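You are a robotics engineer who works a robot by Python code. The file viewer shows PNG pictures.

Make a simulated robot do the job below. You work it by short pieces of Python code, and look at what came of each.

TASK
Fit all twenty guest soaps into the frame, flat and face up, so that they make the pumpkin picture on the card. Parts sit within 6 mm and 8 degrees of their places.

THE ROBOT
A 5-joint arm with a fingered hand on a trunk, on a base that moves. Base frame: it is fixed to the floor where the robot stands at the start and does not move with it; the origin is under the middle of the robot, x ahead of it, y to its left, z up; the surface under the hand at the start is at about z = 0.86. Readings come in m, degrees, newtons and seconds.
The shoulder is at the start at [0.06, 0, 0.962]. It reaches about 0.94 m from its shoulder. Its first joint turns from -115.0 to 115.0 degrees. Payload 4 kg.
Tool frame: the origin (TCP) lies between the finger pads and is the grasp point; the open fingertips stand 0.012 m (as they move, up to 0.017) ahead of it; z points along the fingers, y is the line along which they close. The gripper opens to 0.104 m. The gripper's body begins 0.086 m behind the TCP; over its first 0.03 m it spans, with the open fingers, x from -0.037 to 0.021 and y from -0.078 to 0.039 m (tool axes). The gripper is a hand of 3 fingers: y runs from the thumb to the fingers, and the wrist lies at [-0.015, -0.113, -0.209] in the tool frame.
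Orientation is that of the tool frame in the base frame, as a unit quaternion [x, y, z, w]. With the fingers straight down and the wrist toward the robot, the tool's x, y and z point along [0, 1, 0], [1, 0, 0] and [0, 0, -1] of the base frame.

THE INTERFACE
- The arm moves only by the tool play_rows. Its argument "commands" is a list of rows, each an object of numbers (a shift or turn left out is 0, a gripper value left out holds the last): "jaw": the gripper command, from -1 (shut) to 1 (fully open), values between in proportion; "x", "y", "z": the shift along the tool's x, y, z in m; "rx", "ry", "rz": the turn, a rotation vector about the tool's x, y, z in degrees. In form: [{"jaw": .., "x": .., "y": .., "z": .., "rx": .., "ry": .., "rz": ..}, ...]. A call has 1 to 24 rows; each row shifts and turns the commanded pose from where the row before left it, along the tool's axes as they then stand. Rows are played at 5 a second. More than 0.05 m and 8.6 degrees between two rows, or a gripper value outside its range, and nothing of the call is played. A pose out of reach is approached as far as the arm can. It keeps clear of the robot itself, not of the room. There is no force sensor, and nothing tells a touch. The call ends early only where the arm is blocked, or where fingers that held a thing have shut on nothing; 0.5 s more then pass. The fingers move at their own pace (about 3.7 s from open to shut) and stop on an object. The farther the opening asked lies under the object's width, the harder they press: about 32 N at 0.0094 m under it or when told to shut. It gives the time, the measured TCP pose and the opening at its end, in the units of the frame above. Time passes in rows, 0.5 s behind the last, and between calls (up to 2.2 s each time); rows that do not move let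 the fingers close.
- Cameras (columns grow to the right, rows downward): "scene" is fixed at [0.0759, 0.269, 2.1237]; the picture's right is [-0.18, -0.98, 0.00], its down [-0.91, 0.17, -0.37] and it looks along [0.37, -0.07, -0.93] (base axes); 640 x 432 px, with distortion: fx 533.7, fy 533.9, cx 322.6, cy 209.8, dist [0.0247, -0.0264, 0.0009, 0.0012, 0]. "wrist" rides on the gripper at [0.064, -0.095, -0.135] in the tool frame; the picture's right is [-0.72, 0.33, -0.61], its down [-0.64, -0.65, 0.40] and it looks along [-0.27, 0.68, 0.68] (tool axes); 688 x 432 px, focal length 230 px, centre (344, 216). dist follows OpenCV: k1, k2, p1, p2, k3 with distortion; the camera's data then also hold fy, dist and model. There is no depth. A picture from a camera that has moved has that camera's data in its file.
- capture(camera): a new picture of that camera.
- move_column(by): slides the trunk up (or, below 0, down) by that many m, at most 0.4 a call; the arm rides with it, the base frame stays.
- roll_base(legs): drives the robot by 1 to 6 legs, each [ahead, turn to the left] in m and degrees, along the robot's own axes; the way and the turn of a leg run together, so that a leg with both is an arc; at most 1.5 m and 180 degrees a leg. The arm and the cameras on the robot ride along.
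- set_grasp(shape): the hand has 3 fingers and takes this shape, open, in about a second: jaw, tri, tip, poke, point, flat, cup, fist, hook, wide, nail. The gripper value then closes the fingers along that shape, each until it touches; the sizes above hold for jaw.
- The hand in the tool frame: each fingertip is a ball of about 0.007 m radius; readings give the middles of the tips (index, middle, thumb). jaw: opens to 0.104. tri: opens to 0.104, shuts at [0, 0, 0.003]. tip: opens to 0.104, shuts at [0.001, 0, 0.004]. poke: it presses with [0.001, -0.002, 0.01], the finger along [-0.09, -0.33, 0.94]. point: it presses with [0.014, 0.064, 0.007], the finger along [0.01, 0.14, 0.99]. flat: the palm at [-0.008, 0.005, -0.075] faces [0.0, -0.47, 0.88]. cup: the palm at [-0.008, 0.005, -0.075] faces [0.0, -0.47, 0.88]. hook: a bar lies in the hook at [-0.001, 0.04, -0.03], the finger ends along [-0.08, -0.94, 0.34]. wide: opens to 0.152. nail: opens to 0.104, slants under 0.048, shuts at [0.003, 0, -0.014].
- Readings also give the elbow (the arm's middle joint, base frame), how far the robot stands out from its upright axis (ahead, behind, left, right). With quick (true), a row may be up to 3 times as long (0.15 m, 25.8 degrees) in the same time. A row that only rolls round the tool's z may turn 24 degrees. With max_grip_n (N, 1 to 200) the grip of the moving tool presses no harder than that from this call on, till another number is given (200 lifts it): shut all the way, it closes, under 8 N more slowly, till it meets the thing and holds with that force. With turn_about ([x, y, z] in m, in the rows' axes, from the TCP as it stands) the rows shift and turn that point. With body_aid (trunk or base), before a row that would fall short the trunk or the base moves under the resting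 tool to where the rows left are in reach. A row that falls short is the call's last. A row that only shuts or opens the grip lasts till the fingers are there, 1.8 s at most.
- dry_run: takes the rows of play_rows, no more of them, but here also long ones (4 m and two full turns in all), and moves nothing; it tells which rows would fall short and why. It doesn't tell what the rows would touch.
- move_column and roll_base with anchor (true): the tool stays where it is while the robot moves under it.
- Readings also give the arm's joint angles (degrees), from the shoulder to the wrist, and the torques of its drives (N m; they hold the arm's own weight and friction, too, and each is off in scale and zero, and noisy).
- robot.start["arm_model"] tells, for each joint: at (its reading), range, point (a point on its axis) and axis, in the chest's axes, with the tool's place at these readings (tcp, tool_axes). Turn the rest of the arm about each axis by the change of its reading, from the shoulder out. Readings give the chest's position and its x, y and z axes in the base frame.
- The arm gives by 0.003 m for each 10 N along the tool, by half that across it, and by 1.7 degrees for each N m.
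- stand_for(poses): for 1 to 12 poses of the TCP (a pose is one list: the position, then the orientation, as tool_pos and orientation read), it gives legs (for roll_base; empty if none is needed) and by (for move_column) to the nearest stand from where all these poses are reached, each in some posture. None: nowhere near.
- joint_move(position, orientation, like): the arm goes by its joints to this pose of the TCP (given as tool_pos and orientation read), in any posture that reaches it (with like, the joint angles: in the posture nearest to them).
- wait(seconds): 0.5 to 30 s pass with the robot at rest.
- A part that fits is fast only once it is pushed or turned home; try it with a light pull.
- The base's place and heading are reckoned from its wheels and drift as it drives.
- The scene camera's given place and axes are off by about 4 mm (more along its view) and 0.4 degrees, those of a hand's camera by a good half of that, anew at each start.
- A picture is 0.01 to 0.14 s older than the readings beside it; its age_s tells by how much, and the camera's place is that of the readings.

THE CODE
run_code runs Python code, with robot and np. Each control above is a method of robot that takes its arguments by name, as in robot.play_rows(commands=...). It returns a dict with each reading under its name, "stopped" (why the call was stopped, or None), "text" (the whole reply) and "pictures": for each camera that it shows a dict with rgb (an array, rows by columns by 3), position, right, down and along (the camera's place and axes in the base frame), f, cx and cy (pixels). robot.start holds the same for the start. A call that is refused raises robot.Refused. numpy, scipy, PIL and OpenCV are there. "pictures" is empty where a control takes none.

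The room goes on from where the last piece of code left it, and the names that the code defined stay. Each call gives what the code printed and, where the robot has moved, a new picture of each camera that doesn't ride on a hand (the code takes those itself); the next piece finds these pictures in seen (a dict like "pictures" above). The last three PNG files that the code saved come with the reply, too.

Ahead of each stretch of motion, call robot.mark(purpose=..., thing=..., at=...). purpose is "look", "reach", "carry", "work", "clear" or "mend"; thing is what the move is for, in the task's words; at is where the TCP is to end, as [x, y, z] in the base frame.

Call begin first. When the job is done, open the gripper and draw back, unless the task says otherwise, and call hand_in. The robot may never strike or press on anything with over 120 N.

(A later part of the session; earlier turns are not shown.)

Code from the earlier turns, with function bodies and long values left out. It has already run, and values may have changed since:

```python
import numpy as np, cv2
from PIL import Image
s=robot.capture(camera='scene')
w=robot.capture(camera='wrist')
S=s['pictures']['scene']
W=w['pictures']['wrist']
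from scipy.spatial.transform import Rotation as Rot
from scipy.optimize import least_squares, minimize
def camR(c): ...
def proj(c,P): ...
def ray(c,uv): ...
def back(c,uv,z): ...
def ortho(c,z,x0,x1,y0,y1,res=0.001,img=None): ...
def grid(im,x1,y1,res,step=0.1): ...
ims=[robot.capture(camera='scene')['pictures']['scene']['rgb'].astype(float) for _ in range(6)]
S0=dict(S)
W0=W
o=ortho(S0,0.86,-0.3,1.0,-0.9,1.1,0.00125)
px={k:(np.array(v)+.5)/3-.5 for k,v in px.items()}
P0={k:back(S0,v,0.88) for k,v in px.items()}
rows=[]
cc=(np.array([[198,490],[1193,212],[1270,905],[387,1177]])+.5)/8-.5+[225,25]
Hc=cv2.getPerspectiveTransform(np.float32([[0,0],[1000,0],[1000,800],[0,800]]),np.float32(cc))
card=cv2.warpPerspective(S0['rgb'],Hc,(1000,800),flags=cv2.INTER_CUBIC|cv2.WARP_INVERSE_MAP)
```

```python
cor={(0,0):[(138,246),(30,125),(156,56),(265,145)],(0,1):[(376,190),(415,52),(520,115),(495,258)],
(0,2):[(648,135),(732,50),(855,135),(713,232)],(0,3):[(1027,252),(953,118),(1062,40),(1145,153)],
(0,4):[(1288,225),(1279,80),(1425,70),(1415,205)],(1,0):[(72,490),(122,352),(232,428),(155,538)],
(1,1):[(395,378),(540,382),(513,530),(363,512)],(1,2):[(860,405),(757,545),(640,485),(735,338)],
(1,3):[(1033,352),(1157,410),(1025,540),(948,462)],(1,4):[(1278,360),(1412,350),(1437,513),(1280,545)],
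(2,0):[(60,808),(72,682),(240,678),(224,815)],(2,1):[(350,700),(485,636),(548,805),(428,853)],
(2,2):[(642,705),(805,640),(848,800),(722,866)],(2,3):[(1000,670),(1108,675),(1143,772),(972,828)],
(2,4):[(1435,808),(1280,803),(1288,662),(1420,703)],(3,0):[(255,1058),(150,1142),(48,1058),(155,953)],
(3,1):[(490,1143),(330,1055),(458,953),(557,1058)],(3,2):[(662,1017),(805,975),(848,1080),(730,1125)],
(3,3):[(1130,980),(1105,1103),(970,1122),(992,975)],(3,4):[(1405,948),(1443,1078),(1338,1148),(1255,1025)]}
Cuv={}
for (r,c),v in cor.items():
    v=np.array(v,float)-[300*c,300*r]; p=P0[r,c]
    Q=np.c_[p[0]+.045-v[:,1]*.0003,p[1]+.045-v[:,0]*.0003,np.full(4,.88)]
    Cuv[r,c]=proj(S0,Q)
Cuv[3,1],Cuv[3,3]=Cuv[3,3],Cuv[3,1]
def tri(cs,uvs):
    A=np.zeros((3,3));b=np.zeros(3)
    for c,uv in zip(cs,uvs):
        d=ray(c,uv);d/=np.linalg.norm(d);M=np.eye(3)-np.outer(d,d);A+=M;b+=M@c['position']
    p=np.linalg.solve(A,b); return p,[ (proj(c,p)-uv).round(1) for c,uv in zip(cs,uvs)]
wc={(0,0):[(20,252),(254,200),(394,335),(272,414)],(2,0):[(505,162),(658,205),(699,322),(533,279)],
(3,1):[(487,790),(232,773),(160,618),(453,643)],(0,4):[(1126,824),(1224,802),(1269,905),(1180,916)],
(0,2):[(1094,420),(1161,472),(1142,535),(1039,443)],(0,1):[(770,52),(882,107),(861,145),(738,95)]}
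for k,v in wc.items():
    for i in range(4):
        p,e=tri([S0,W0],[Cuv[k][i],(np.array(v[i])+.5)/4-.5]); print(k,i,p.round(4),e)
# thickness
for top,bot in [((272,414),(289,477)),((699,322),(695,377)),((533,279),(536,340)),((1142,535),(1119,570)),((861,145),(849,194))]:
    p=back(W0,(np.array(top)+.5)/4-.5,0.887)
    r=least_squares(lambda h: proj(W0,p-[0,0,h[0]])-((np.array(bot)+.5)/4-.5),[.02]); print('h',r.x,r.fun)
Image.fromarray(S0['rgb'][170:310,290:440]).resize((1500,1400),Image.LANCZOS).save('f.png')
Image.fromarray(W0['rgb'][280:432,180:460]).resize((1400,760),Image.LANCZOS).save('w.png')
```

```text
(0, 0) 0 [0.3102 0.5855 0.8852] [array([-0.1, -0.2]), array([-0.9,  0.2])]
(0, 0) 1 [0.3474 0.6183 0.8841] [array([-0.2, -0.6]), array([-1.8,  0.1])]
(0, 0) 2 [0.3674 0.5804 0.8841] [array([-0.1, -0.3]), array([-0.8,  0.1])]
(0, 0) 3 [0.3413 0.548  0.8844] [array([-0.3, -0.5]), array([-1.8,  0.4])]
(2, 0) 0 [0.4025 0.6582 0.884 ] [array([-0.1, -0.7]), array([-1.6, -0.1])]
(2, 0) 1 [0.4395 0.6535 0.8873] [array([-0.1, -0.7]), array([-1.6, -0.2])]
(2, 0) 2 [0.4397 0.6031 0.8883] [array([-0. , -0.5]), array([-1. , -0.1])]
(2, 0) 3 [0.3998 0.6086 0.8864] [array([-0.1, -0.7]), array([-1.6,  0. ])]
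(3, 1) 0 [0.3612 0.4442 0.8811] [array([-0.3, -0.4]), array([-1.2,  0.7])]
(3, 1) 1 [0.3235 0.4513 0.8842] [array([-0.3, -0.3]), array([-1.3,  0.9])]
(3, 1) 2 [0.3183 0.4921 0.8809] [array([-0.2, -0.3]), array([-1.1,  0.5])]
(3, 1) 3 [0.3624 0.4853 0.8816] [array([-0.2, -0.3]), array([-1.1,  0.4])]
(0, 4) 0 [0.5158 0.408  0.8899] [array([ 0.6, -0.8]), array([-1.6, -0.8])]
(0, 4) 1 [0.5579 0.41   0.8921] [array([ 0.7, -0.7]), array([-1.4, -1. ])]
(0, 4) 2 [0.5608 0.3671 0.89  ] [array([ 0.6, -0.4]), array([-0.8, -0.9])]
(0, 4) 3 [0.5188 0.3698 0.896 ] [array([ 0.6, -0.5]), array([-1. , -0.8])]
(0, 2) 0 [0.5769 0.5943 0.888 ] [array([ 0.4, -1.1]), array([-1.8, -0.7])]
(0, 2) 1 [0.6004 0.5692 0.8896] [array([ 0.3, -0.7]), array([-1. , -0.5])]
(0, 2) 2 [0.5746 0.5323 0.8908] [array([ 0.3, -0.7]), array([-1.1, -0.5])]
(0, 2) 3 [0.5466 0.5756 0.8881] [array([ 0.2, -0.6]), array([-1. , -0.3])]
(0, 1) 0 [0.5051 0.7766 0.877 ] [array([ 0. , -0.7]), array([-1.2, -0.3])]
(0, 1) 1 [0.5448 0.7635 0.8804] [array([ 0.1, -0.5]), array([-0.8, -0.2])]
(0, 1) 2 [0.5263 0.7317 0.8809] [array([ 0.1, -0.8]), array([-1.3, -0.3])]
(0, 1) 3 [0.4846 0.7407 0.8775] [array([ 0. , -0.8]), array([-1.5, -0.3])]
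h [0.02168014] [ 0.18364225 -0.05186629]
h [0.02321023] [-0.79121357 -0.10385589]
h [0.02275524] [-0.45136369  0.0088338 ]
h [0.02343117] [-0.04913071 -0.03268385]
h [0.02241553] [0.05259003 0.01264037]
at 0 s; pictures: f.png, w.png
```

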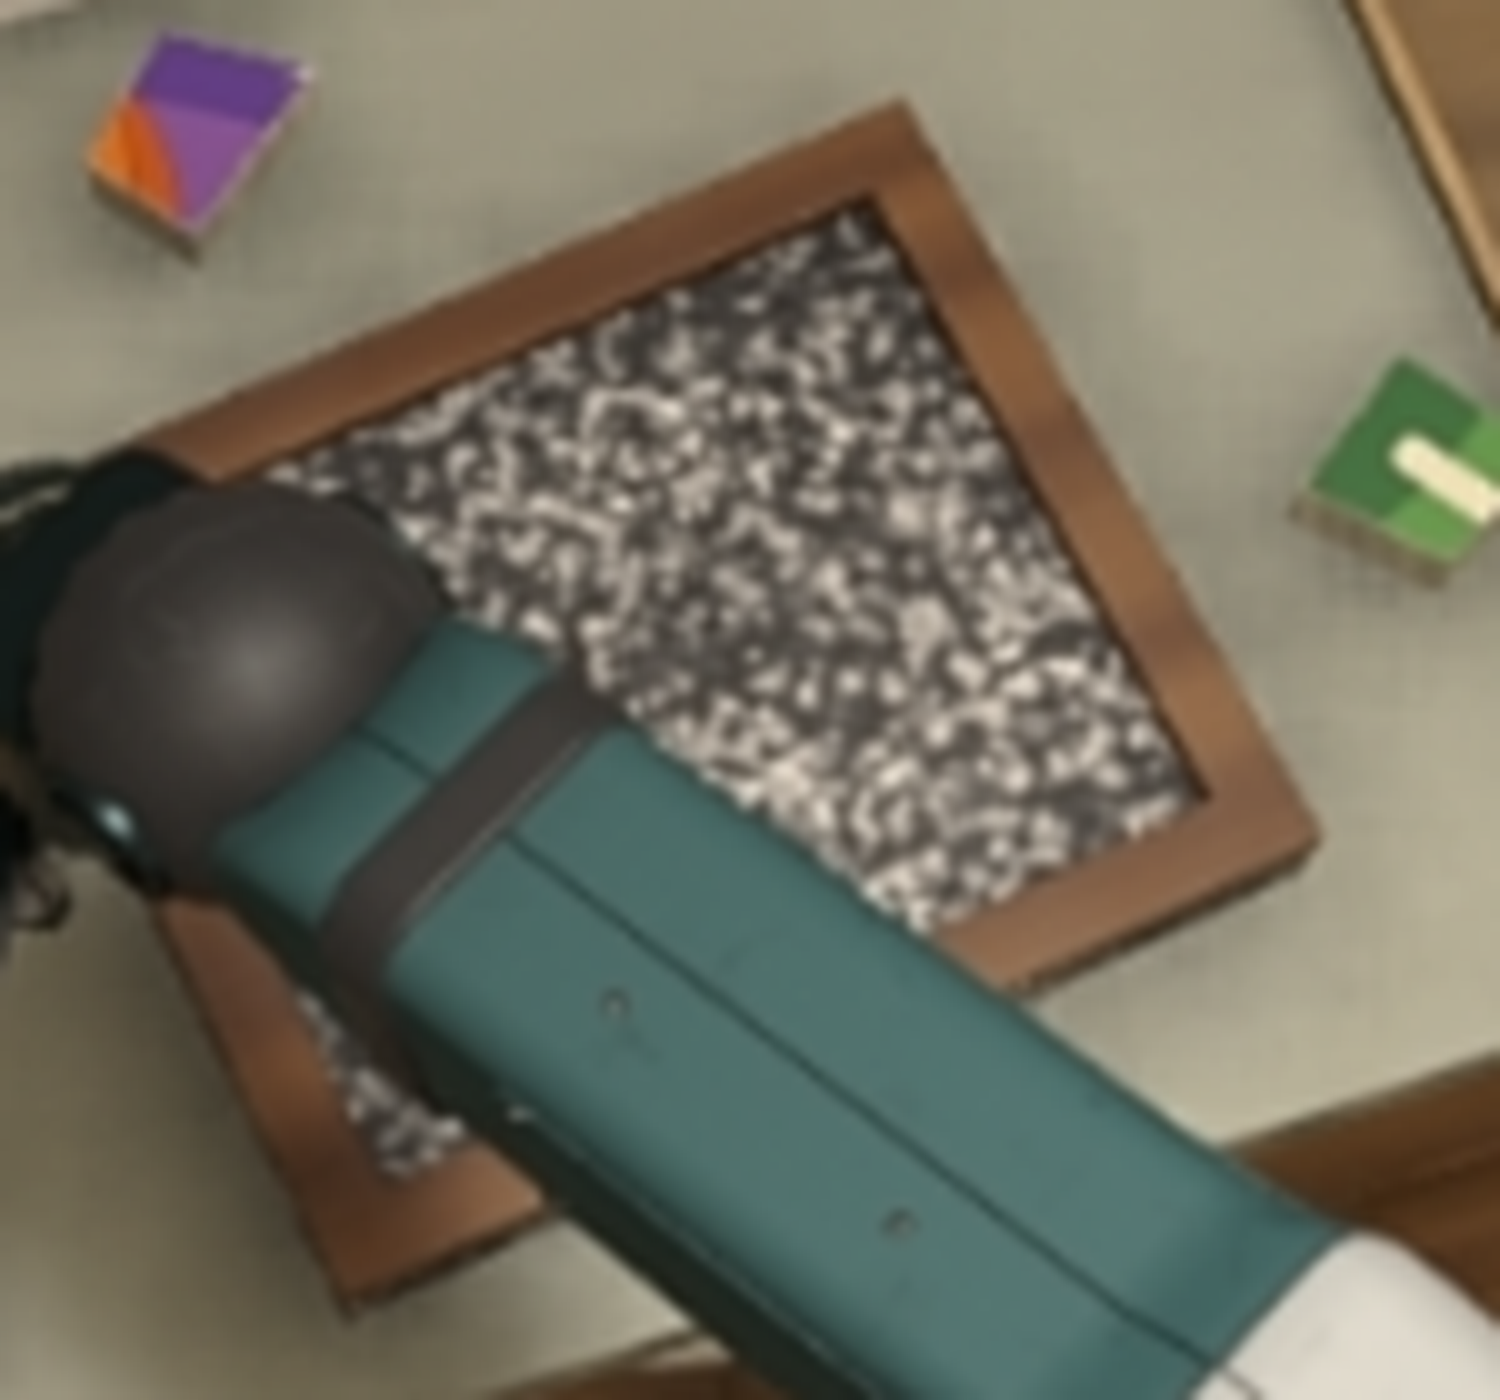

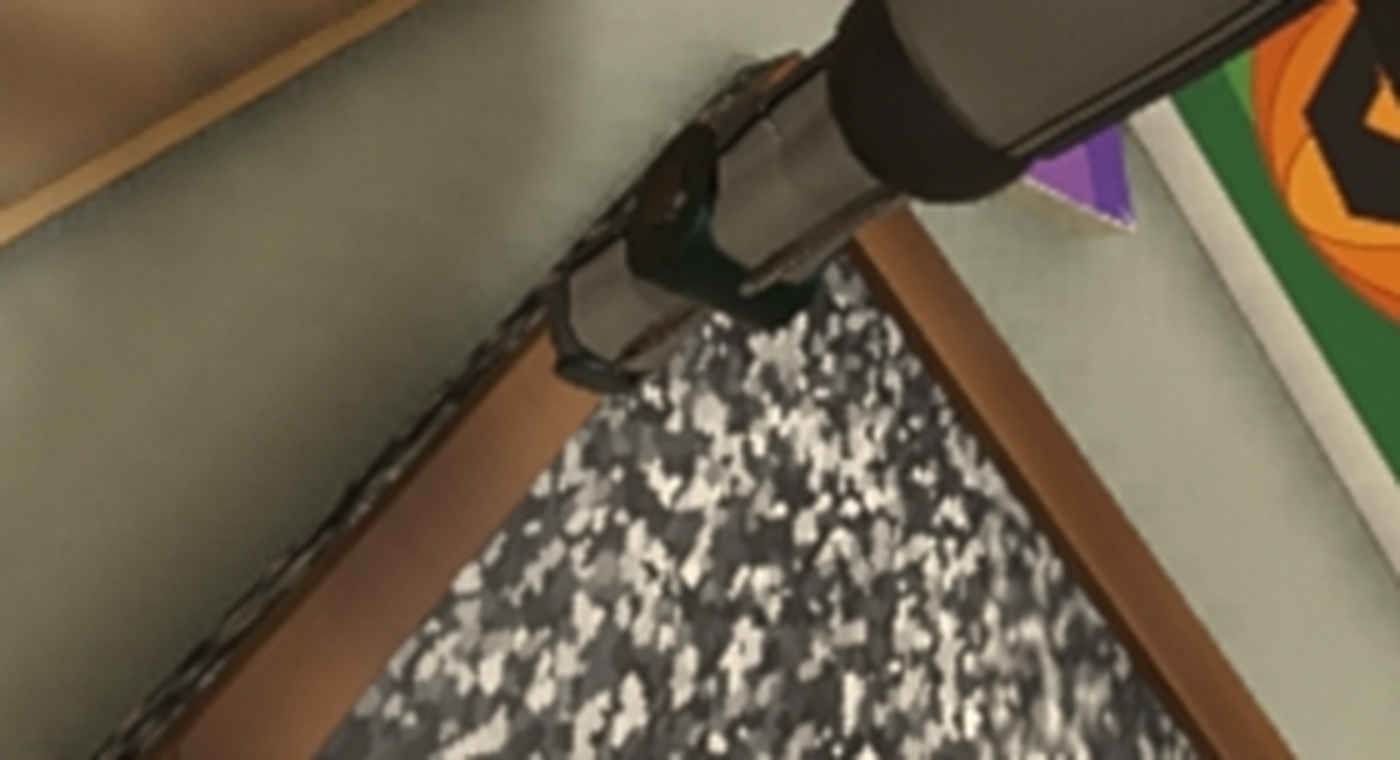

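```python
fi=(np.array([[868,188],[1211,795],[392,1186]])+.5)/10-.5+[290,170]
fo=(np.array([[900,95],[1326,832],[350,1302]])+.5)/10-.5+[290,170]
Fi=back(S0,fi,0.868); Fo=back(S0,fo,0.868)
print(Fi,Fo); 
for F in (Fi,Fo): print(np.linalg.norm(F[0]-F[1]),np.linalg.norm(F[2]-F[1]),np.degrees(np.arctan2(*(F[0]-F[1])[[1,0]])),np.degrees(np.arctan2(*(F[2]-F[1])[[1,0]]))-90,(F[0]+F[2])/2)
ontable=[(0,1),(2,2),(1,2),(1,3),(3,0),(2,3),(1,1)]
keys=sorted(Cuv)
Cw={k:back(S0,Cuv[k],0.881 if k in ontable else 0.886) for k in keys}
def R2(a): return np.array([[np.cos(a),-np.sin(a)],[np.sin(a),np.cos(a)]])
def inset(Q,g):
    n=[];d=[]
    cen=Q.mean(0)
    for i in range(4):
        e=Q[(i+1)%4]-Q[i]; nn=np.array([-e[1],e[0]])/np.linalg.norm(e)
        if nn@(Q[i]-cen)<0: nn=-nn
        n.append(nn); d.append(nn@Q[i]-g)
    return np.array([np.linalg.solve([n[i-1],n[i]],[d[i-1],d[i]]) for i in range(4)])
def rigid(A,B):
    a=A-A.mean(0);b=B-B.mean(0); th=np.arctan2((a[:,0]*b[:,1]-a[:,1]*b[:,0]).sum(),(a*b).sum())
    return th,B.mean(0)-R2(th)@A.mean(0)
# frame coords: x = picture up, y = picture left
def verts(p,pitch):
    V=np.zeros((5,6,2)); J=p.reshape(5,6,2).copy()
    J[0,:,0]=0;J[4,:,0]=0;J[:,0,1]=0;J[:,5,1]=0
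    for r in range(5):
        for c in range(6): V[r,c]=[(2-r)*pitch,(2.5-c)*pitch]
    return V+J
def cell(V,k): r,c=k; return np.array([V[r,c],V[r,c+1],V[r+1,c+1],V[r+1,c]])
def res(p):
    V=verts(p[:60],p[60]); out=[]
    for k in keys:
        A=cell(V,k); th,t=rigid(A,Cw[k][:,:2]); out.append((A@R2(th).T+t-Cw[k][:,:2]).ravel())
    return np.r_[np.concatenate(out),p[:60]*.01]
r=least_squares(res,np.r_[np.zeros(60),.045]); V=verts(r.x[:60],r.x[60]); print('pitch',r.x[60],'rms',np.sqrt(np.mean(r.fun[:160]**2)))
for k in keys:
    th,t=rigid(cell(V,k),Cw[k][:,:2]); print(k,Cw[k].mean(0).round(3),'up dir %.0f'%np.degrees(th),'turn %.0f'%((15-np.degrees(th)+180)%360-180))
im=card.copy()
for k in keys:
    Q=cell(V,k)/r.x[60]*200; cv2.polylines(im,[np.int32(np.c_[500-Q[:,1],400-Q[:,0]])],True,(0,255,255),2)
Image.fromarray(im).save('lay.png')
for rows in ([dict(rz=20)],[dict(rz=180)],[dict(rz=5)],[dict(ry=54,rz=72)]):
    print(robot.dry_run(commands=rows)['text'])
```

```text
[[ 0.60329831  0.02996205  0.868     ]
 [ 0.42839627 -0.01686853  0.868     ]
 [ 0.3691295   0.19942535  0.868     ]] [[ 0.62754339  0.01601158  0.868     ]
 [ 0.41405737 -0.04221632  0.868     ]
 [ 0.34350738  0.21446913  0.868     ]]
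0.18106304088953282 0.22426679093123528 14.98952160506054 15.323525335515313 [0.4862139 0.1146937 0.868    ]
0.22128435729853257 0.26620428252200096 15.256227513540004 15.36826102426403 [0.48552538 0.11524035 0.868     ]
pitch 0.04284844486736473 rms 0.0005126495831508832
(0, 0) [0.34  0.582 0.886] up dir 130 turn -115
(0, 1) [0.513 0.752 0.881] up dir 73 turn -58
(0, 2) [0.574 0.57  0.886] up dir 45 turn -30
(0, 3) [0.684 0.451 0.886] up dir 118 turn -103
(0, 4) [0.539 0.391 0.886] up dir 93 turn -78
(1, 0) [ 0.585 -0.181  0.886] up dir 59 turn -44
(1, 1) [ 0.708 -0.527  0.881] up dir -9 turn 24
(1, 2) [0.749 0.562 0.881] up dir -115 turn 130
(1, 3) [0.647 0.199 0.881] up dir -36 turn 51
(1, 4) [ 0.779 -0.33   0.886] up dir 10 turn 5
(2, 0) [0.419 0.631 0.886] up dir 88 turn -73
(2, 1) [ 0.752 -0.168  0.886] up dir 25 turn -10
(2, 2) [0.35  0.77  0.881] up dir 30 turn -15
(2, 3) [ 0.797 -0.484  0.881] up dir 4 turn 11
(2, 4) [ 0.726 -0.401  0.886] up dir 176 turn -161
(3, 0) [ 0.499 -0.088  0.881] up dir -136 turn 151
(3, 1) [0.34  0.467 0.886] up dir -98 turn 113
(3, 2) [ 0.724 -0.264  0.886] up dir 19 turn -4
(3, 3) [ 0.445 -0.193  0.886] up dir 135 turn -120
(3, 4) [ 0.637 -0.325  0.886] up dir -57 turn 72
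would fall short: row 1 (row 1: the arm can't take that pose from this posture; short by 0.001 m and 19.0 degrees; no clear posture reaches the last pose from here; it does with the tool turned by [8.0, 13.0, 0.0] degrees about the base axes; with body_aid the robot looks for a place from which the rows are in reach)
fingertips at the last pose, as now bent (base frame): [[0.516, 0.326, 1.016], [0.521, 0.31, 1.015], [0.404, 0.291, 1.018]]
would fall short: row 1 (row 1: the arm can't take that pose from this posture; short by 0.002 m and 178.0 degrees; no clear posture reaches the last pose from here; with body_aid the robot looks for a place from which the rows are in reach)
fingertips at the last pose, as now bent (base frame): [[0.417, 0.268, 1.016], [0.406, 0.281, 1.016], [0.51, 0.339, 1.017]]
would fall short: row 1 (row 1: the arm can't take that pose from this posture; short by 0.002 m and 3.0 degrees; no clear posture reaches the last pose from here; it does with the base -0.1 m ahead and 0.0 to the left; it does with the tool turned by [-15.0, 26.0, 0.0] degrees about the base axes; with body_aid the robot looks for a place from which the rows are in reach)
fingertips at the last pose, as now bent (base frame): [[0.509, 0.34, 1.016], [0.518, 0.325, 1.015], [0.41, 0.276, 1.017]]
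every row is in reach
fingertips at the last pose, as now bent (base frame): [[0.509, 0.285, 0.993], [0.498, 0.277, 0.982], [0.417, 0.334, 1.047]]
at 0 s; pictures: scene, lay.png
```

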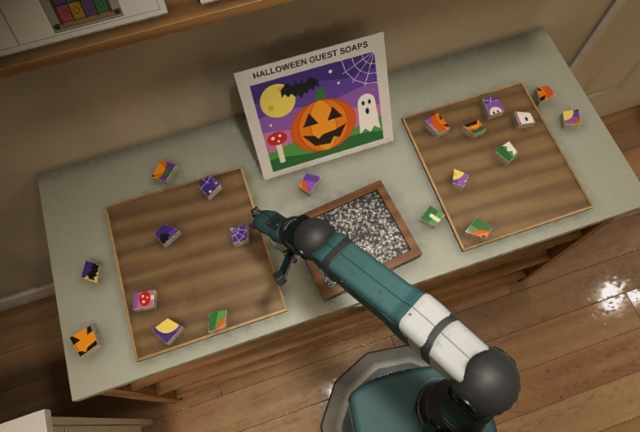

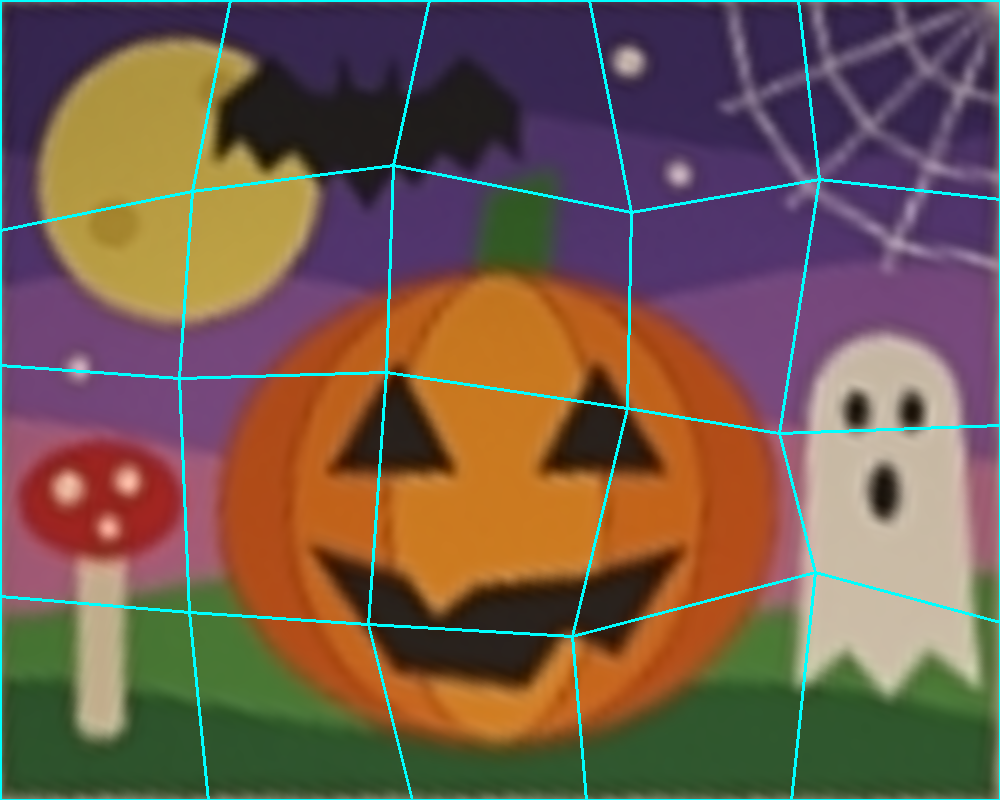

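```python
o=ortho(S0,0.0,-0.5,0.9,-1.3,1.5,0.002)
o=np.clip(255*(o/255.)**0.7,0,255).astype(np.uint8)
Image.fromarray(grid(o,0.9,1.5,0.002,0.2)).save('o.png')
f3=lambda p:(np.array(p,float)+.5)/3-.5
print('table',back(S0,f3([[218,1203],[1919,620],[113,525],[1635,85]]),0.858))
print('cab floor',back(S0,f3([[457,1262]]),0)); 
for z in (.8,.9,1.0,1.1): print(z,back(S0,f3([[135,1229]]),z))
print('legs',back(S0,f3([[547,1200],[1560,842]]),0))
# card corners: bottom on table, rectangle
cu=(np.array([[318,1242],[1350,925],[1268,52],[68,387]])+.5)/8-.5+[225,25]
def cardpts(p):
    x,y,a,w,h,t=p; u=np.array([np.sin(a),-np.cos(a),0]); v=np.array([np.cos(a)*np.cos(t),np.sin(a)*np.cos(t),np.sin(t)]); o=np.array([x,y,.86])
    return np.array([o,o+w*u,o+w*u+h*v,o+h*v])
r=least_squares(lambda p:(proj(S0,cardpts(p))-cu).ravel(),[.69,.3,.14,.36,.3,.8]); print(r.x,r.fun.round(1)); CARD=cardpts(r.x); print(CARD)
d=robot.dry_run(commands=[dict(x=0)]); print({k:v for k,v in d.items()})
print([m for m in dir(robot) if not m.startswith('_')])
```

```text
table [[ 0.22700043  0.80788492  0.858     ]
 [ 0.43635613 -0.61731967  0.858     ]
 [ 0.80846712  0.89164971  0.858     ]
 [ 1.02084216 -0.57072512  0.858     ]]
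cab floor [[0.20584845 0.88535895 0.        ]]
0.8 [[0.22661798 0.89572215 0.8       ]]
0.9 [[0.21523186 0.84837591 0.9       ]]
1.0 [[0.20384575 0.80102967 1.        ]]
1.1 [[0.19245964 0.75368343 1.1       ]]
legs [[ 0.25698987  0.77060357  0.        ]
 [ 0.46308645 -0.61556482  0.        ]]
[0.68408852 0.31074358 0.14542593 0.36207872 0.30110704 1.04080708] [-0.1  0.   0.   0.  -0.  -0.1  0.1  0. ]
[[ 0.68408852  0.31074358  0.86      ]
 [ 0.73655875 -0.04751313  0.86      ]
 [ 0.88716885 -0.0254548   1.11979892]
 [ 0.83469862  0.33280192  1.11979892]]
{'stopped': None, 'text': 'every row is in reach\nfingertips at the last pose, as now bent (base frame): [[0.505, 0.344, 1.016], [0.516, 0.33, 1.015], [0.413, 0.272, 1.017]]', 'every row is in reach': '', 'fingertips at the last pose, as now bent (base frame)': [[0.505, 0.344, 1.016], [0.516, 0.33, 1.015], [0.413, 0.272, 1.017]], 'pictures': {}}
['Refused', 'start']
at 0 s; pictures: scene, o.png
```

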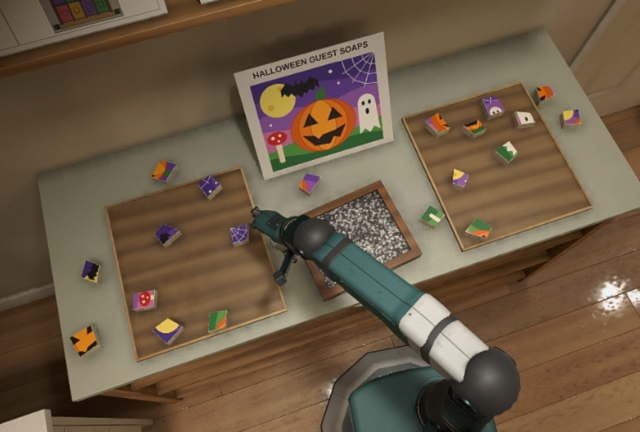

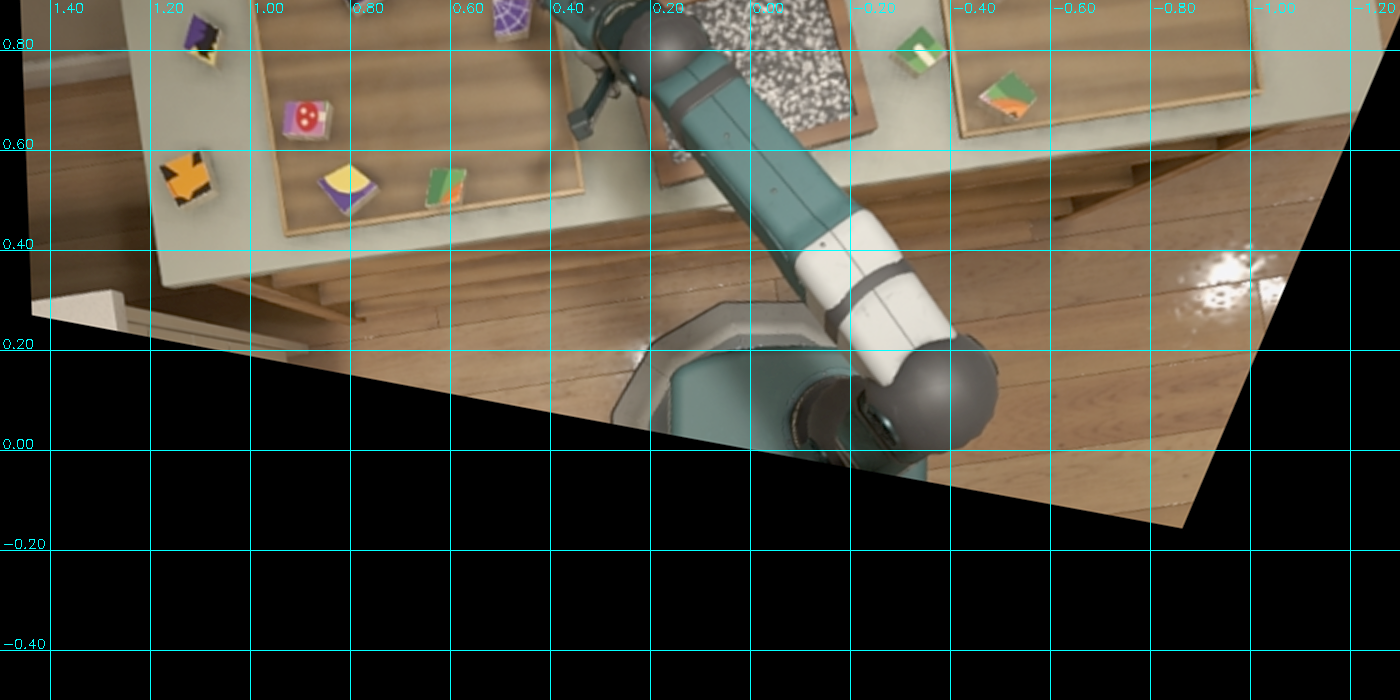

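```python
AM=robot.start['arm_model']; JI=[0,1,3,5,6]
Q_AT=np.array(AM['at'])[JI]; JP=np.array(AM['point'])[JI]; JA=np.array(AM['axis'])[JI]; JA/=np.linalg.norm(JA,axis=1)[:,None]
JR=np.array(AM['range'])[JI]
u_,_,v_=np.linalg.svd(np.array(AM['tool_axes']).T); RT0=u_@v_; PT0=np.array(AM['tcp'])
def mkT(R,p): T=np.eye(4);T[:3,:3]=R;T[:3,3]=p;return T
def inv(T): return mkT(T[:3,:3].T,-T[:3,:3].T@T[:3,3])
def app(T,P): return np.asarray(P,float)@T[:3,:3].T+T[:3,3]
def rv(v): return cv2.Rodrigues(np.asarray(v,float).reshape(3,1))[0]
def Rz(d): return rv([0,0,np.radians(d)])
def lg(R): return Rot.from_matrix(R).as_rotvec()
def fk(q):
    R=RT0;p=PT0
    for i in range(4,-1,-1):
        M=rv(JA[i]*np.radians(q[i]-Q_AT[i])); R=M@R; p=M@(p-JP[i])+JP[i]
    return mkT(R,p)
def toolT(r): return mkT(Rot.from_quat(r['orientation']).as_matrix(),r['tool_pos'])
def chestT(r):
    u,_,v=np.linalg.svd(np.array(r['chest axes']).T); return mkT(u@v,r['chest position'])
def joints(r): return np.array(r['joint angles'])[JI]
st=robot.start
print(st['tool_pos'],st['orientation'],st['joint angles'])
print(chestT(st)@fk(joints(st))); print(toolT(st))
A_T=RT0.T@JA[4]; W_T=RT0.T@(JP[3]-PT0); print('roll axis in tool',A_T,'wrist',W_T,'roll pt',RT0.T@(JP[4]-PT0))
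def camT(c): return mkT(camR(c).T,c['position'])
print(inv(toolT(st))@camT(W0))
FT='fingertips at the last pose, as now bent (base frame)'
for ax in 'xyz':
    d=robot.dry_run(commands=[{ax:3.9}]); print(d['text'])
print(s.keys(), w.keys())
```

```text
[0.4616, 0.3064, 1.0182] [0.463, 0.886, 0.002, -0.005] [-35.5, 0.6, 0.0, 107.0, 0.0, 35.3, 0.9]
[[-0.57050581  0.82128411 -0.00394143  0.46143643]
 [ 0.82123934  0.57051671  0.00875328  0.30504379]
 [ 0.00943758  0.00175693 -0.99995392  1.02036753]
 [ 0.          0.          0.          1.        ]]
[[-0.570952    0.8209535  -0.00701225  0.4616    ]
 [ 0.82091347  0.57099402  0.00817896  0.3064    ]
 [ 0.0107185  -0.00108666 -0.99994196  1.0182    ]
 [ 0.          0.          0.          1.        ]]
roll axis in tool [7.59071019e-05 6.01874560e-01 7.98590638e-01] wrist [-0.01511161 -0.11347077 -0.20924587] roll pt [-0.01509701 -0.071317   -0.15334766]
[[-0.71739026 -0.64139406 -0.27196484  0.06390786]
 [ 0.32548143 -0.65372163  0.68316167 -0.096064  ]
 [-0.61596514  0.40157403  0.67773539 -0.1358185 ]
 [ 0.          0.          0.          1.        ]]
Traceback (most recent call last):
  File "code7", line 29, in <module>
    d=robot.dry_run(commands=[{ax:3.9}]); print(d['text'])
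Refused: 3.9 is not a number from -1.5 to 1.5
at 0 s; pictures: none, as the robot has not moved
```

```python
import time
def cmd_probe(tips):
    t0=np.array(robot.dry_run(commands=[{'x':0}])[FT]); cols=[]
    for ax in 'xyz':
        cols.append(-(np.array(robot.dry_run(commands=[{ax:-1.5}])[FT])-t0).mean(0)/1.5)
    u,_,v=np.linalg.svd(np.array(cols).T); R=u@v
    return mkT(R,(t0-np.array(tips)@R.T).mean(0)), t0-np.array(tips)@R.T
t=time.time(); Tc,pp=cmd_probe(st['fingertips']); print(Tc,pp,time.time()-t)
def Rtool(gam,tilt,tau=0):
    # closing line (tool y) at yaw gam; side tilt about tool y; tau>0: fingers lower than thumb
    R0=np.array([[0,1,0],[1,0,0],[0,0,-1.]]).T
    return Rz(gam)@R0@rv([np.radians(tau),0,0])@rv([0,np.radians(tilt),0])
def wrap(a): return (a+180)%360-180
def yawof(v): return np.degrees(np.arctan2(v[1],v[0]))
def plane_err(R,p,sh,flip):
    wv=p+R@W_T; a=R@A_T
    return wrap(yawof(a)+(180 if flip else 0)-yawof(wv[:2]-sh))
from scipy.optimize import brentq
def solve_tilt(p,gam,sh,flip=False,tau=0):
    return brentq(lambda t:plane_err(Rtool(gam,t,tau),np.asarray(p),sh,flip),-80,80)
def row_between(T1,T2):
    D=inv(T1)@T2; r=np.degrees(lg(D[:3,:3]))
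    return dict(x=float(D[0,3]),y=float(D[1,3]),z=float(D[2,3]),rx=float(r[0]),ry=float(r[1]),rz=float(r[2]))
sh=np.array([.06,0])
UP={k:np.degrees(rigid(cell(V,k),Cw[k][:,:2])[0]) for k in keys}
FC=np.array([.486,.115]); FA=15.25
for k in keys:
    Q=cell(V,k); nt=yawof(Q[0]-Q[1])-90; nb=yawof(Q[3]-Q[2])-90; m=(nt+nb)/2
    p=Cw[k].mean(0); b=yawof(p[:2]-sh); psi=wrap(UP[k]+m-b); fl=abs(psi)>90
    if fl: psi=wrap(psi+180)
    try:
        t=solve_tilt(p,b+psi,sh); wr=np.linalg.norm((p+Rtool(b+psi,t)@W_T)[:2]-sh)
    except Exception as e: t=wr=np.nan
    pp=np.r_[FC+R2(np.radians(FA))@Q.mean(0),.89]
    t2=solve_tilt(pp,FA+m+180*fl,sh,fl)
    print(k,'m %.0f wedge %.0f psi %.0f flip %d tilt %.0f wrist r %.3f | place psi %.0f tilt %.0f'%(m,nt-nb,psi,fl,t,wr,FA+m-yawof(pp[:2]-sh),t2))
for t in (10,20,30,40,50,60):
    p=np.array([.66,0,.88]); print(t,brentq(lambda g:plane_err(Rtool(g,t),p,sh,False),-89,89),brentq(lambda g:plane_err(Rtool(g,-t),p,sh,False),-89,89))
```

```text
[[-5.70342242e-01  8.21387290e-01 -5.71375558e-03  4.61685683e-01]
 [ 8.21351799e-01  5.70370764e-01  7.64294370e-03  3.05517306e-01]
 [ 9.53677594e-03 -3.33909781e-04 -9.99954468e-01  1.01855164e+00]
 [ 0.00000000e+00  0.00000000e+00  0.00000000e+00  1.00000000e+00]] [[0.46133314 0.30537276 1.01825438]
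 [0.46147605 0.30560643 1.01902528]
 [0.46224785 0.30557272 1.01837527]] 1.4216504096984863
(0, 0) m 6 wedge -11 psi 71 flip 0 tilt nan wrist r nan | place psi -4 tilt 1
(0, 1) m 4 wedge -7 psi 17 flip 0 tilt -14 wrist r 0.760 | place psi -1 tilt -1
(0, 2) m -6 wedge 11 psi -8 flip 0 tilt 5 wrist r 0.650 | place psi -5 tilt 2
(0, 3) m 5 wedge -10 psi 87 flip 0 tilt nan wrist r nan | place psi 10 tilt -8
(0, 4) m -3 wedge 6 psi 51 flip 0 tilt -57 wrist r 0.417 | place psi 7 tilt -6
(1, 0) m 4 wedge 16 psi 82 flip 0 tilt nan wrist r nan | place psi -7 tilt 3
(1, 1) m 4 wedge 6 psi 35 flip 0 tilt -30 wrist r 0.689 | place psi -1 tilt -1
(1, 2) m -10 wedge -3 psi 16 flip 1 tilt -12 wrist r 0.772 | place psi -9 tilt 10
(1, 3) m 0 wedge 19 psi -55 flip 0 tilt 69 wrist r 0.392 | place psi 6 tilt -6
(1, 4) m -2 wedge -8 psi 32 flip 0 tilt -27 wrist r 0.652 | place psi 8 tilt -7
(2, 0) m -5 wedge 1 psi 23 flip 0 tilt -19 wrist r 0.601 | place psi -16 tilt 10
(2, 1) m -1 wedge 5 psi 37 flip 0 tilt -33 wrist r 0.560 | place psi -7 tilt 4
(2, 2) m -6 wedge -5 psi -45 flip 0 tilt 44 wrist r 0.633 | place psi -6 tilt 3
(2, 3) m 3 wedge -24 psi 40 flip 0 tilt -38 wrist r 0.720 | place psi 9 tilt -7
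(2, 4) m -7 wedge 17 psi 21 flip 1 tilt -16 wrist r 0.655 | place psi 5 tilt -3
(3, 0) m -3 wedge -5 psi 53 flip 1 tilt -61 wrist r 0.240 | place psi -15 tilt 15
(3, 1) m -2 wedge -4 psi 21 flip 1 tilt -17 wrist r 0.422 | place psi -8 tilt 9
(3, 2) m -2 wedge -3 psi 39 flip 0 tilt -36 wrist r 0.557 | place psi -2 tilt -0
(3, 3) m 7 wedge 15 psi -11 flip 1 tilt 6 wrist r 0.312 | place psi 14 tilt -10
(3, 4) m -8 wedge -15 psi -35 flip 0 tilt 28 wrist r 0.506 | place psi 5 tilt -5
10 -15.313911789834304 12.532729103290023
20 -27.39478412231505 24.915031563540662
30 -36.94264060606129 34.851535908543234
40 -44.046626017405366 42.35791415787008
50 -49.13195120470233 47.825964612915875
60 -52.631484600799034 51.68065559027893
at 0 s; pictures: scene
```

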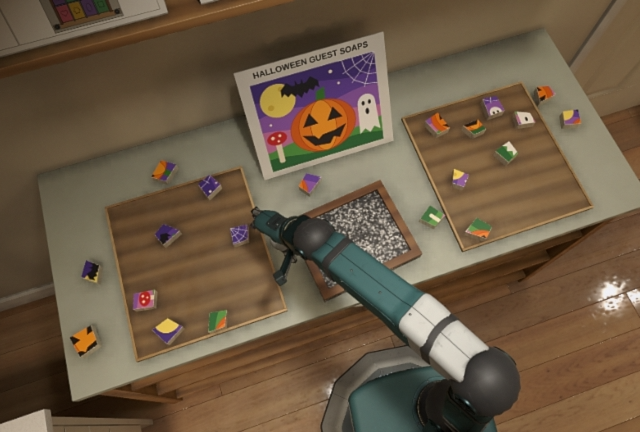

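```python
R0=np.array([[0,1,0],[1,0,0],[0,0,-1.]]).T
G=dict(T=Tc.copy(),r=st,jaw=0.104); LOG=[]
def shoulder(r=None):
    return app(chestT(r or G['r']),JP[1])
def Rloc(pitch,roll): return rv([0,np.radians(pitch),0])@R0@rv(A_T*np.radians(roll))
def pose_from(s,sh=None):
    sh=shoulder()[:2] if sh is None else sh
    p=np.array(s[:3]); L=Rloc(s[3],s[4]); off=(-L@W_T)[1]; d=p[:2]-sh
    return mkT(Rz(yawof(d)-np.degrees(np.arcsin(off/np.linalg.norm(d))))@L,p)
def state_of(T,sh=None):
    sh=shoulder()[:2] if sh is None else sh
    R=T[:3,:3]; b=yawof(app(T,W_T)[:2]-sh); L=Rz(-b)@R; a=L@A_T; a0=R0@A_T
    pitch=np.degrees(np.arctan2(a0[0],-a0[2])-np.arctan2(a[0],-a[2]))
    M=(rv([0,np.radians(pitch),0])@R0).T@L
    return np.r_[T[:3,3],pitch,np.degrees(lg(M)@A_T)]
def ik(T,C=None):
    C=chestT(G['r']) if C is None else C
    Tl=inv(C)@T; s=state_of(Tl,JP[1][:2]); b=yawof(app(Tl,W_T)-JP[1])
    q0=np.array([-b,40,70,33+s[3],s[4]])
    def f(q): F=fk(q); return np.r_[F[:3,3]-Tl[:3,3],.2*lg(F[:3,:3].T@Tl[:3,:3])]
    r=least_squares(f,q0); return r.x,np.linalg.norm(r.fun),bool(np.all(r.x>JR[:,0])and np.all(r.x<JR[:,1]))
def sample(fun,n=200,v=0.045,w=7.8,ramp=2.0,minrows=1):
    us=np.linspace(0,1,n+1); Ts=[fun(u) for u in us]
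    ds=[max(np.linalg.norm(b[:3,3]-a[:3,3])/v,np.degrees(np.linalg.norm(lg(a[:3,:3].T@b[:3,:3])))/w)+1e-9 for a,b in zip(Ts,Ts[1:])]
    L=np.r_[0,np.cumsum(ds)]; N=minrows
    while True:
        i=np.arange(N); sp=np.minimum(1,np.minimum(i+.7,N-i-.3)/(ramp+.7))
        if sp.sum()>=L[-1]: break
        N+=1
    return [fun(np.interp(x,L,us)) for x in np.cumsum(sp)/sp.sum()*L[-1]]
from scipy.interpolate import BSpline
def spline(states):
    Ps=np.array(states,float); k=min(2,len(Ps)-1); n=len(Ps)
    return BSpline(np.r_[[0]*k,np.linspace(0,1,n-k+1),[1]*k],Ps,k)
def path(states,T0=None,**kw):
    sp=spline([state_of(G['T'] if T0 is None else T0)]+list(states)); sh=shoulder()[:2]
    return sample(lambda u:pose_from(sp(u),sh),**kw)
def jw(w): return float(np.clip(2*w/0.104-1,-1,1))
def brief(r):
    E=inv(G['T'])@toolT(r)
    print('t %.1f'%r['t'],'pos',r['tool_pos'],'w',r['gripper_width'],'q',joints(r),'err mm',((np.array(r['tool_pos'])-G['T'][:3,3])*1e3).round(1),'deg',np.degrees(lg(E[:3,:3])).round(2),'STOPPED: '+r['stopped'] if r['stopped'] else '')
def play(Ts,jaws=None,**kw):
    rows=[];T=G['T']
    for i,T2 in enumerate(Ts):
        row=row_between(T,T2); T=T2
        row={k:v for k,v in row.items() if abs(v)>1e-9}
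        j=jaws if (jaws is None or np.isscalar(jaws)) else jaws[i]
        if j is not None: row['jaw']=jw(j); G['jaw']=j
        rows.append(row or {'x':0})
    for i in range(0,len(rows),24):
        r=robot.play_rows(commands=rows[i:i+24],**kw); G['r']=r; G['T']=Ts[min(i+24,len(Ts))-1].copy(); brief(r)
        if r['stopped'] or 'short' in r['text']:
            print(r['text']); G['T']=cmd_probe(r['fingertips'])[0]; raise RuntimeError('stopped')
    return r
def snap(tag=''):
    c=robot.capture(camera='wrist')['pictures']['wrist']; c=dict(c); c['r']={k:v for k,v in G['r'].items() if k!='pictures'}; c['Tc']=G['T'].copy(); c['tag']=tag; c['i']=len(LOG); LOG.append(c); return c
def show(c,name='w.png',box=None,s=2):
    im=c['rgb'] if box is None else c['rgb'][box[1]:box[3],box[0]:box[2]]
    Image.fromarray(im).resize((int(im.shape[1]*s),int(im.shape[0]*s)),Image.LANCZOS).save(name)
c0=snap('start')
k=(0,2); p=Cw[k].mean(0); gam=UP[k]-6
ph=p+[0,0,0.035]; T=mkT(Rtool(gam,solve_tilt(ph,gam,shoulder()[:2])),ph); print(ik(T))
s1=state_of(T); print(s1,state_of(G['T']))
robot.mark(purpose='reach',thing='guest soap with the bat wing',at=p.tolist())
r=robot.set_grasp(shape='tip'); G['r']=r; print(r['text'],r['pictures'].keys())
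c1=snap('tip'); show(c1,'w0.png',s=1)
Ts=path([s1+[0,0,.05,0,0],s1]); print(len(Ts))
r=play(Ts,0.062); print(r['text'],r['pictures'].keys())
c2=snap('hover02'); show(c2)
```

```text
(array([-46.43517536,  53.14970617,  44.0987927 ,  45.42180652,
         8.89711663]), np.float64(1.8013124506767115e-05), True)
[ 0.5740398   0.56953625  0.921      -0.33380522  8.89230571] [0.46168568 0.30551731 1.01855164 0.0156057  0.93064884]
t: 0.9
tool_pos: [0.4616, 0.3064, 1.0182]
orientation: [0.463, 0.886, 0.002, -0.005]
gripper_width: 0.0987
shape: tip
fingertips: [[0.0016, 0.0579, 0.0037], [-0.0093, -0.0035, -0.0419], [0.0005, -0.0596, 0.0014]]
joint angles: [-35.5, 0.6, 0.0, 107.0, 0.0, 35.3, 0.9]
joint torques: [0.03, -7.2, -0.37, -7.73, 0.06, -0.34, -0.06]
elbow: [0.0925, 0.0253, 1.3003]
trunk travel left (down, up): [-0.475, 0.515]
robot x, y, heading: [-0.0012, 0.0003, 0.1]
stands out: [0.52, 0.286, 0.35, 0.326]
chest position: [0.0, -0.0004, 0.9618]
chest axes: [[1.0, 0.0, 0.0], [0.0, 1.0, -0.0001], [0.0, 0.0001, 1.0]] dict_keys([])
10
t 3.5 pos [0.5749, 0.571, 0.9239] w 0.0628 q [-46.4  53.3  43.2  46.1   8.8] err mm [0.9 1.5 2.9] deg [-0.11  0.   -0.05] 
t: 3.5
tool_pos: [0.5749, 0.571, 0.9239]
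orientation: [0.427, 0.903, 0.021, -0.042]
gripper_width: 0.0628
shape: tip
fingertips: [[0.0004, 0.0387, 0.0047], [-0.0088, -0.0049, -0.0472], [0.0001, -0.0391, 0.0034]]
joint angles: [-46.4, 53.3, 0.0, 43.2, 0.0, 46.1, 8.8]
joint torques: [0.07, -16.84, -0.33, -7.57, 0.05, -0.42, -0.04]
elbow: [0.2624, 0.2136, 1.1348]
joints allow a turn about the tool's z of: [0.0, 0.0]
trunk travel left (down, up): [-0.475, 0.515]
robot x, y, heading: [-0.0012, 0.0003, 0.1]
stands out: [0.626, 0.286, 0.613, 0.326]
chest position: [0.0, -0.0003, 0.9618]
chest axes: [[1.0, 0.0, 0.0], [0.0, 1.0, -0.0002], [0.0, 0.0002, 1.0]] dict_keys([])
at 4 s; pictures: scene, w0.png, w.png
```

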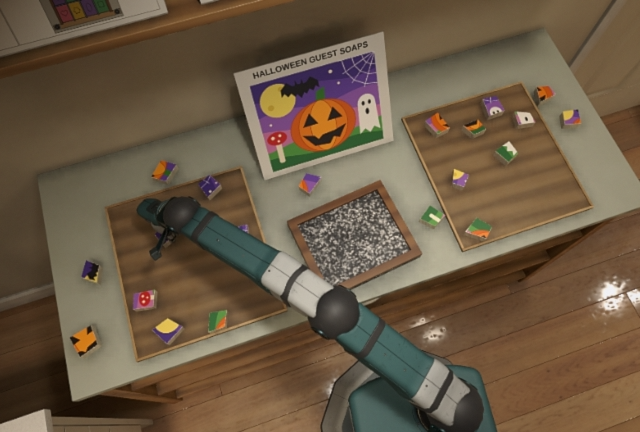

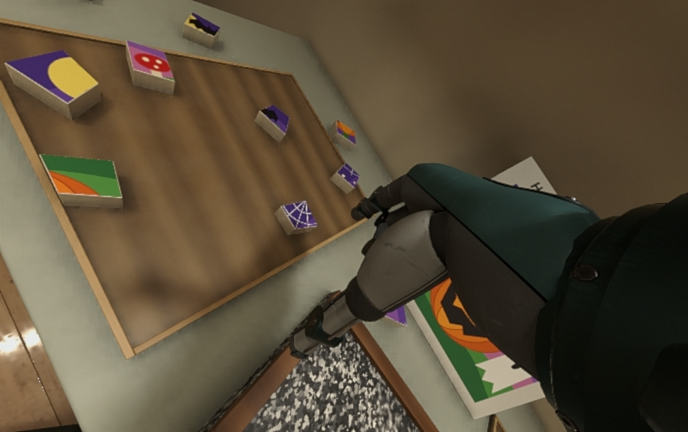

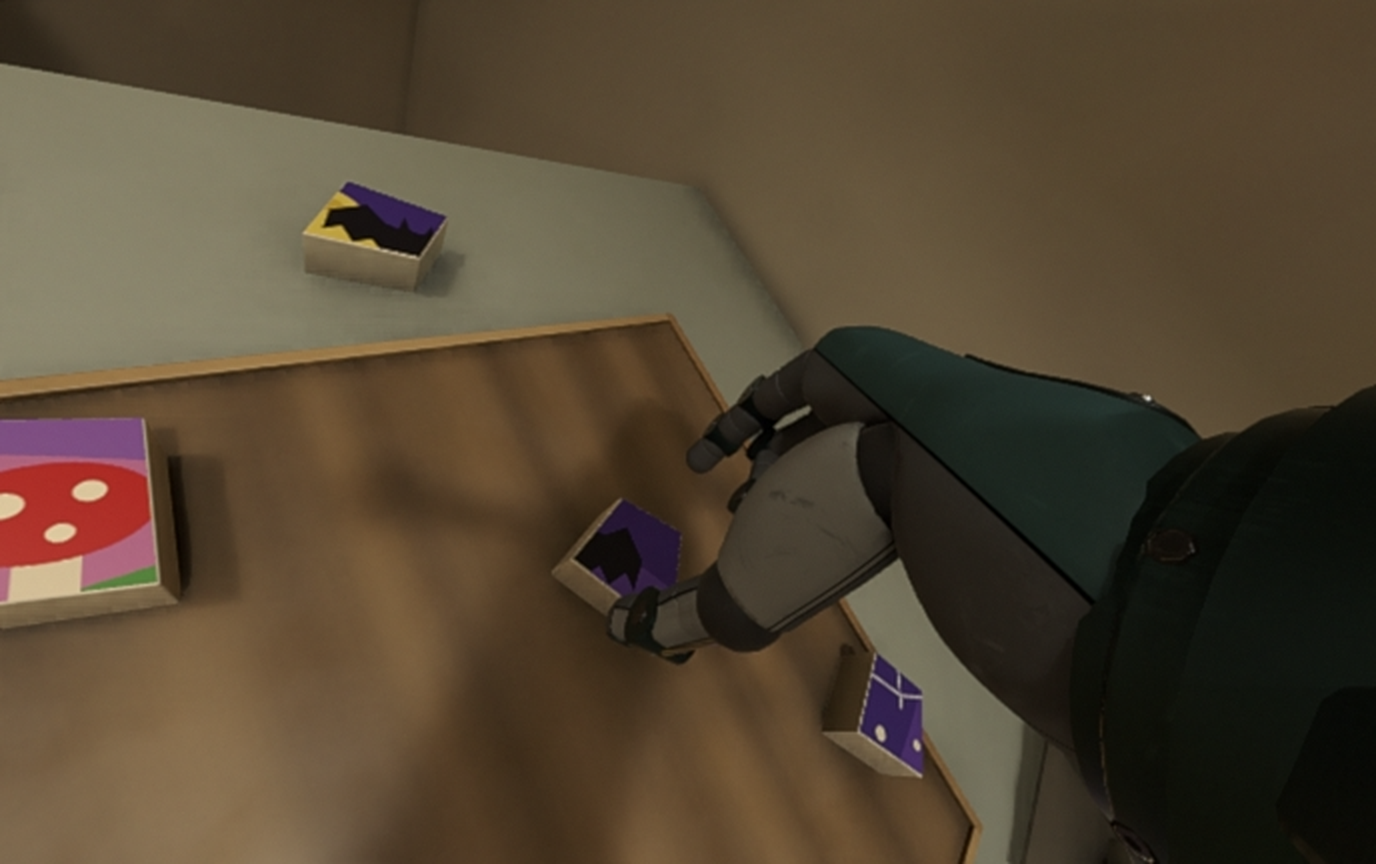

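```python
TC=inv(toolT(st))@camT(W0)
c3=snap('hover02b')
for c in (c2,c3): print((camT(c)@inv(TC))[:3,3],c['age_s'])
print(G['T'][:3,3]); print(cmd_probe(G['r']['fingertips']))
S1=dict(robot.capture(camera='scene')['pictures']['scene'])
def zoom(c,box,s,gain=1.0):
    im=c['rgb'][box[1]:box[3],box[0]:box[2]]
    im=np.clip(255*(im/255.)**gain,0,255).astype(np.uint8)
    return cv2.resize(im,None,fx=s,fy=s,interpolation=cv2.INTER_CUBIC)
im=zoom(c3,(260,185,400,345),7,.6)
Tt=camT(c3)@inv(TC)
for t in G['r']['fingertips']:
    P=app(Tt,t); uv=(proj(c3,P)-[260,185]+.5)*7-.5; rad=.007/np.linalg.norm(P-c3['position'])*230*7
    cv2.circle(im,tuple(np.int32(uv)),int(rad),(0,255,0),1)
im2=zoom(c3,(0,185,100,345),7,.8)
Image.fromarray(np.hstack([im2,im])).save('z.png')
```

```text
[0.57442543 0.57292452 0.92261963] 0.023
[0.57442543 0.57292452 0.92261963] 0.023
[0.5740398  0.56953625 0.921     ]
(array([[-6.31236855e-01,  7.73326686e-01, -5.92103760e-02,
         5.73848080e-01],
       [ 7.69873211e-01,  6.34007561e-01,  7.30044639e-02,
         5.69534887e-01],
       [ 9.39961262e-02,  4.98625882e-04, -9.95572438e-01,
         9.22285309e-01],
       [ 0.00000000e+00,  0.00000000e+00,  0.00000000e+00,
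         1.00000000e+00]]), array([[0.57360304, 0.56881284, 0.9226223 ],
       [0.57443969, 0.57032733, 0.92183859],
       [0.57350151, 0.56946449, 0.92239504]]))
at 4 s; pictures: scene, z.png
```

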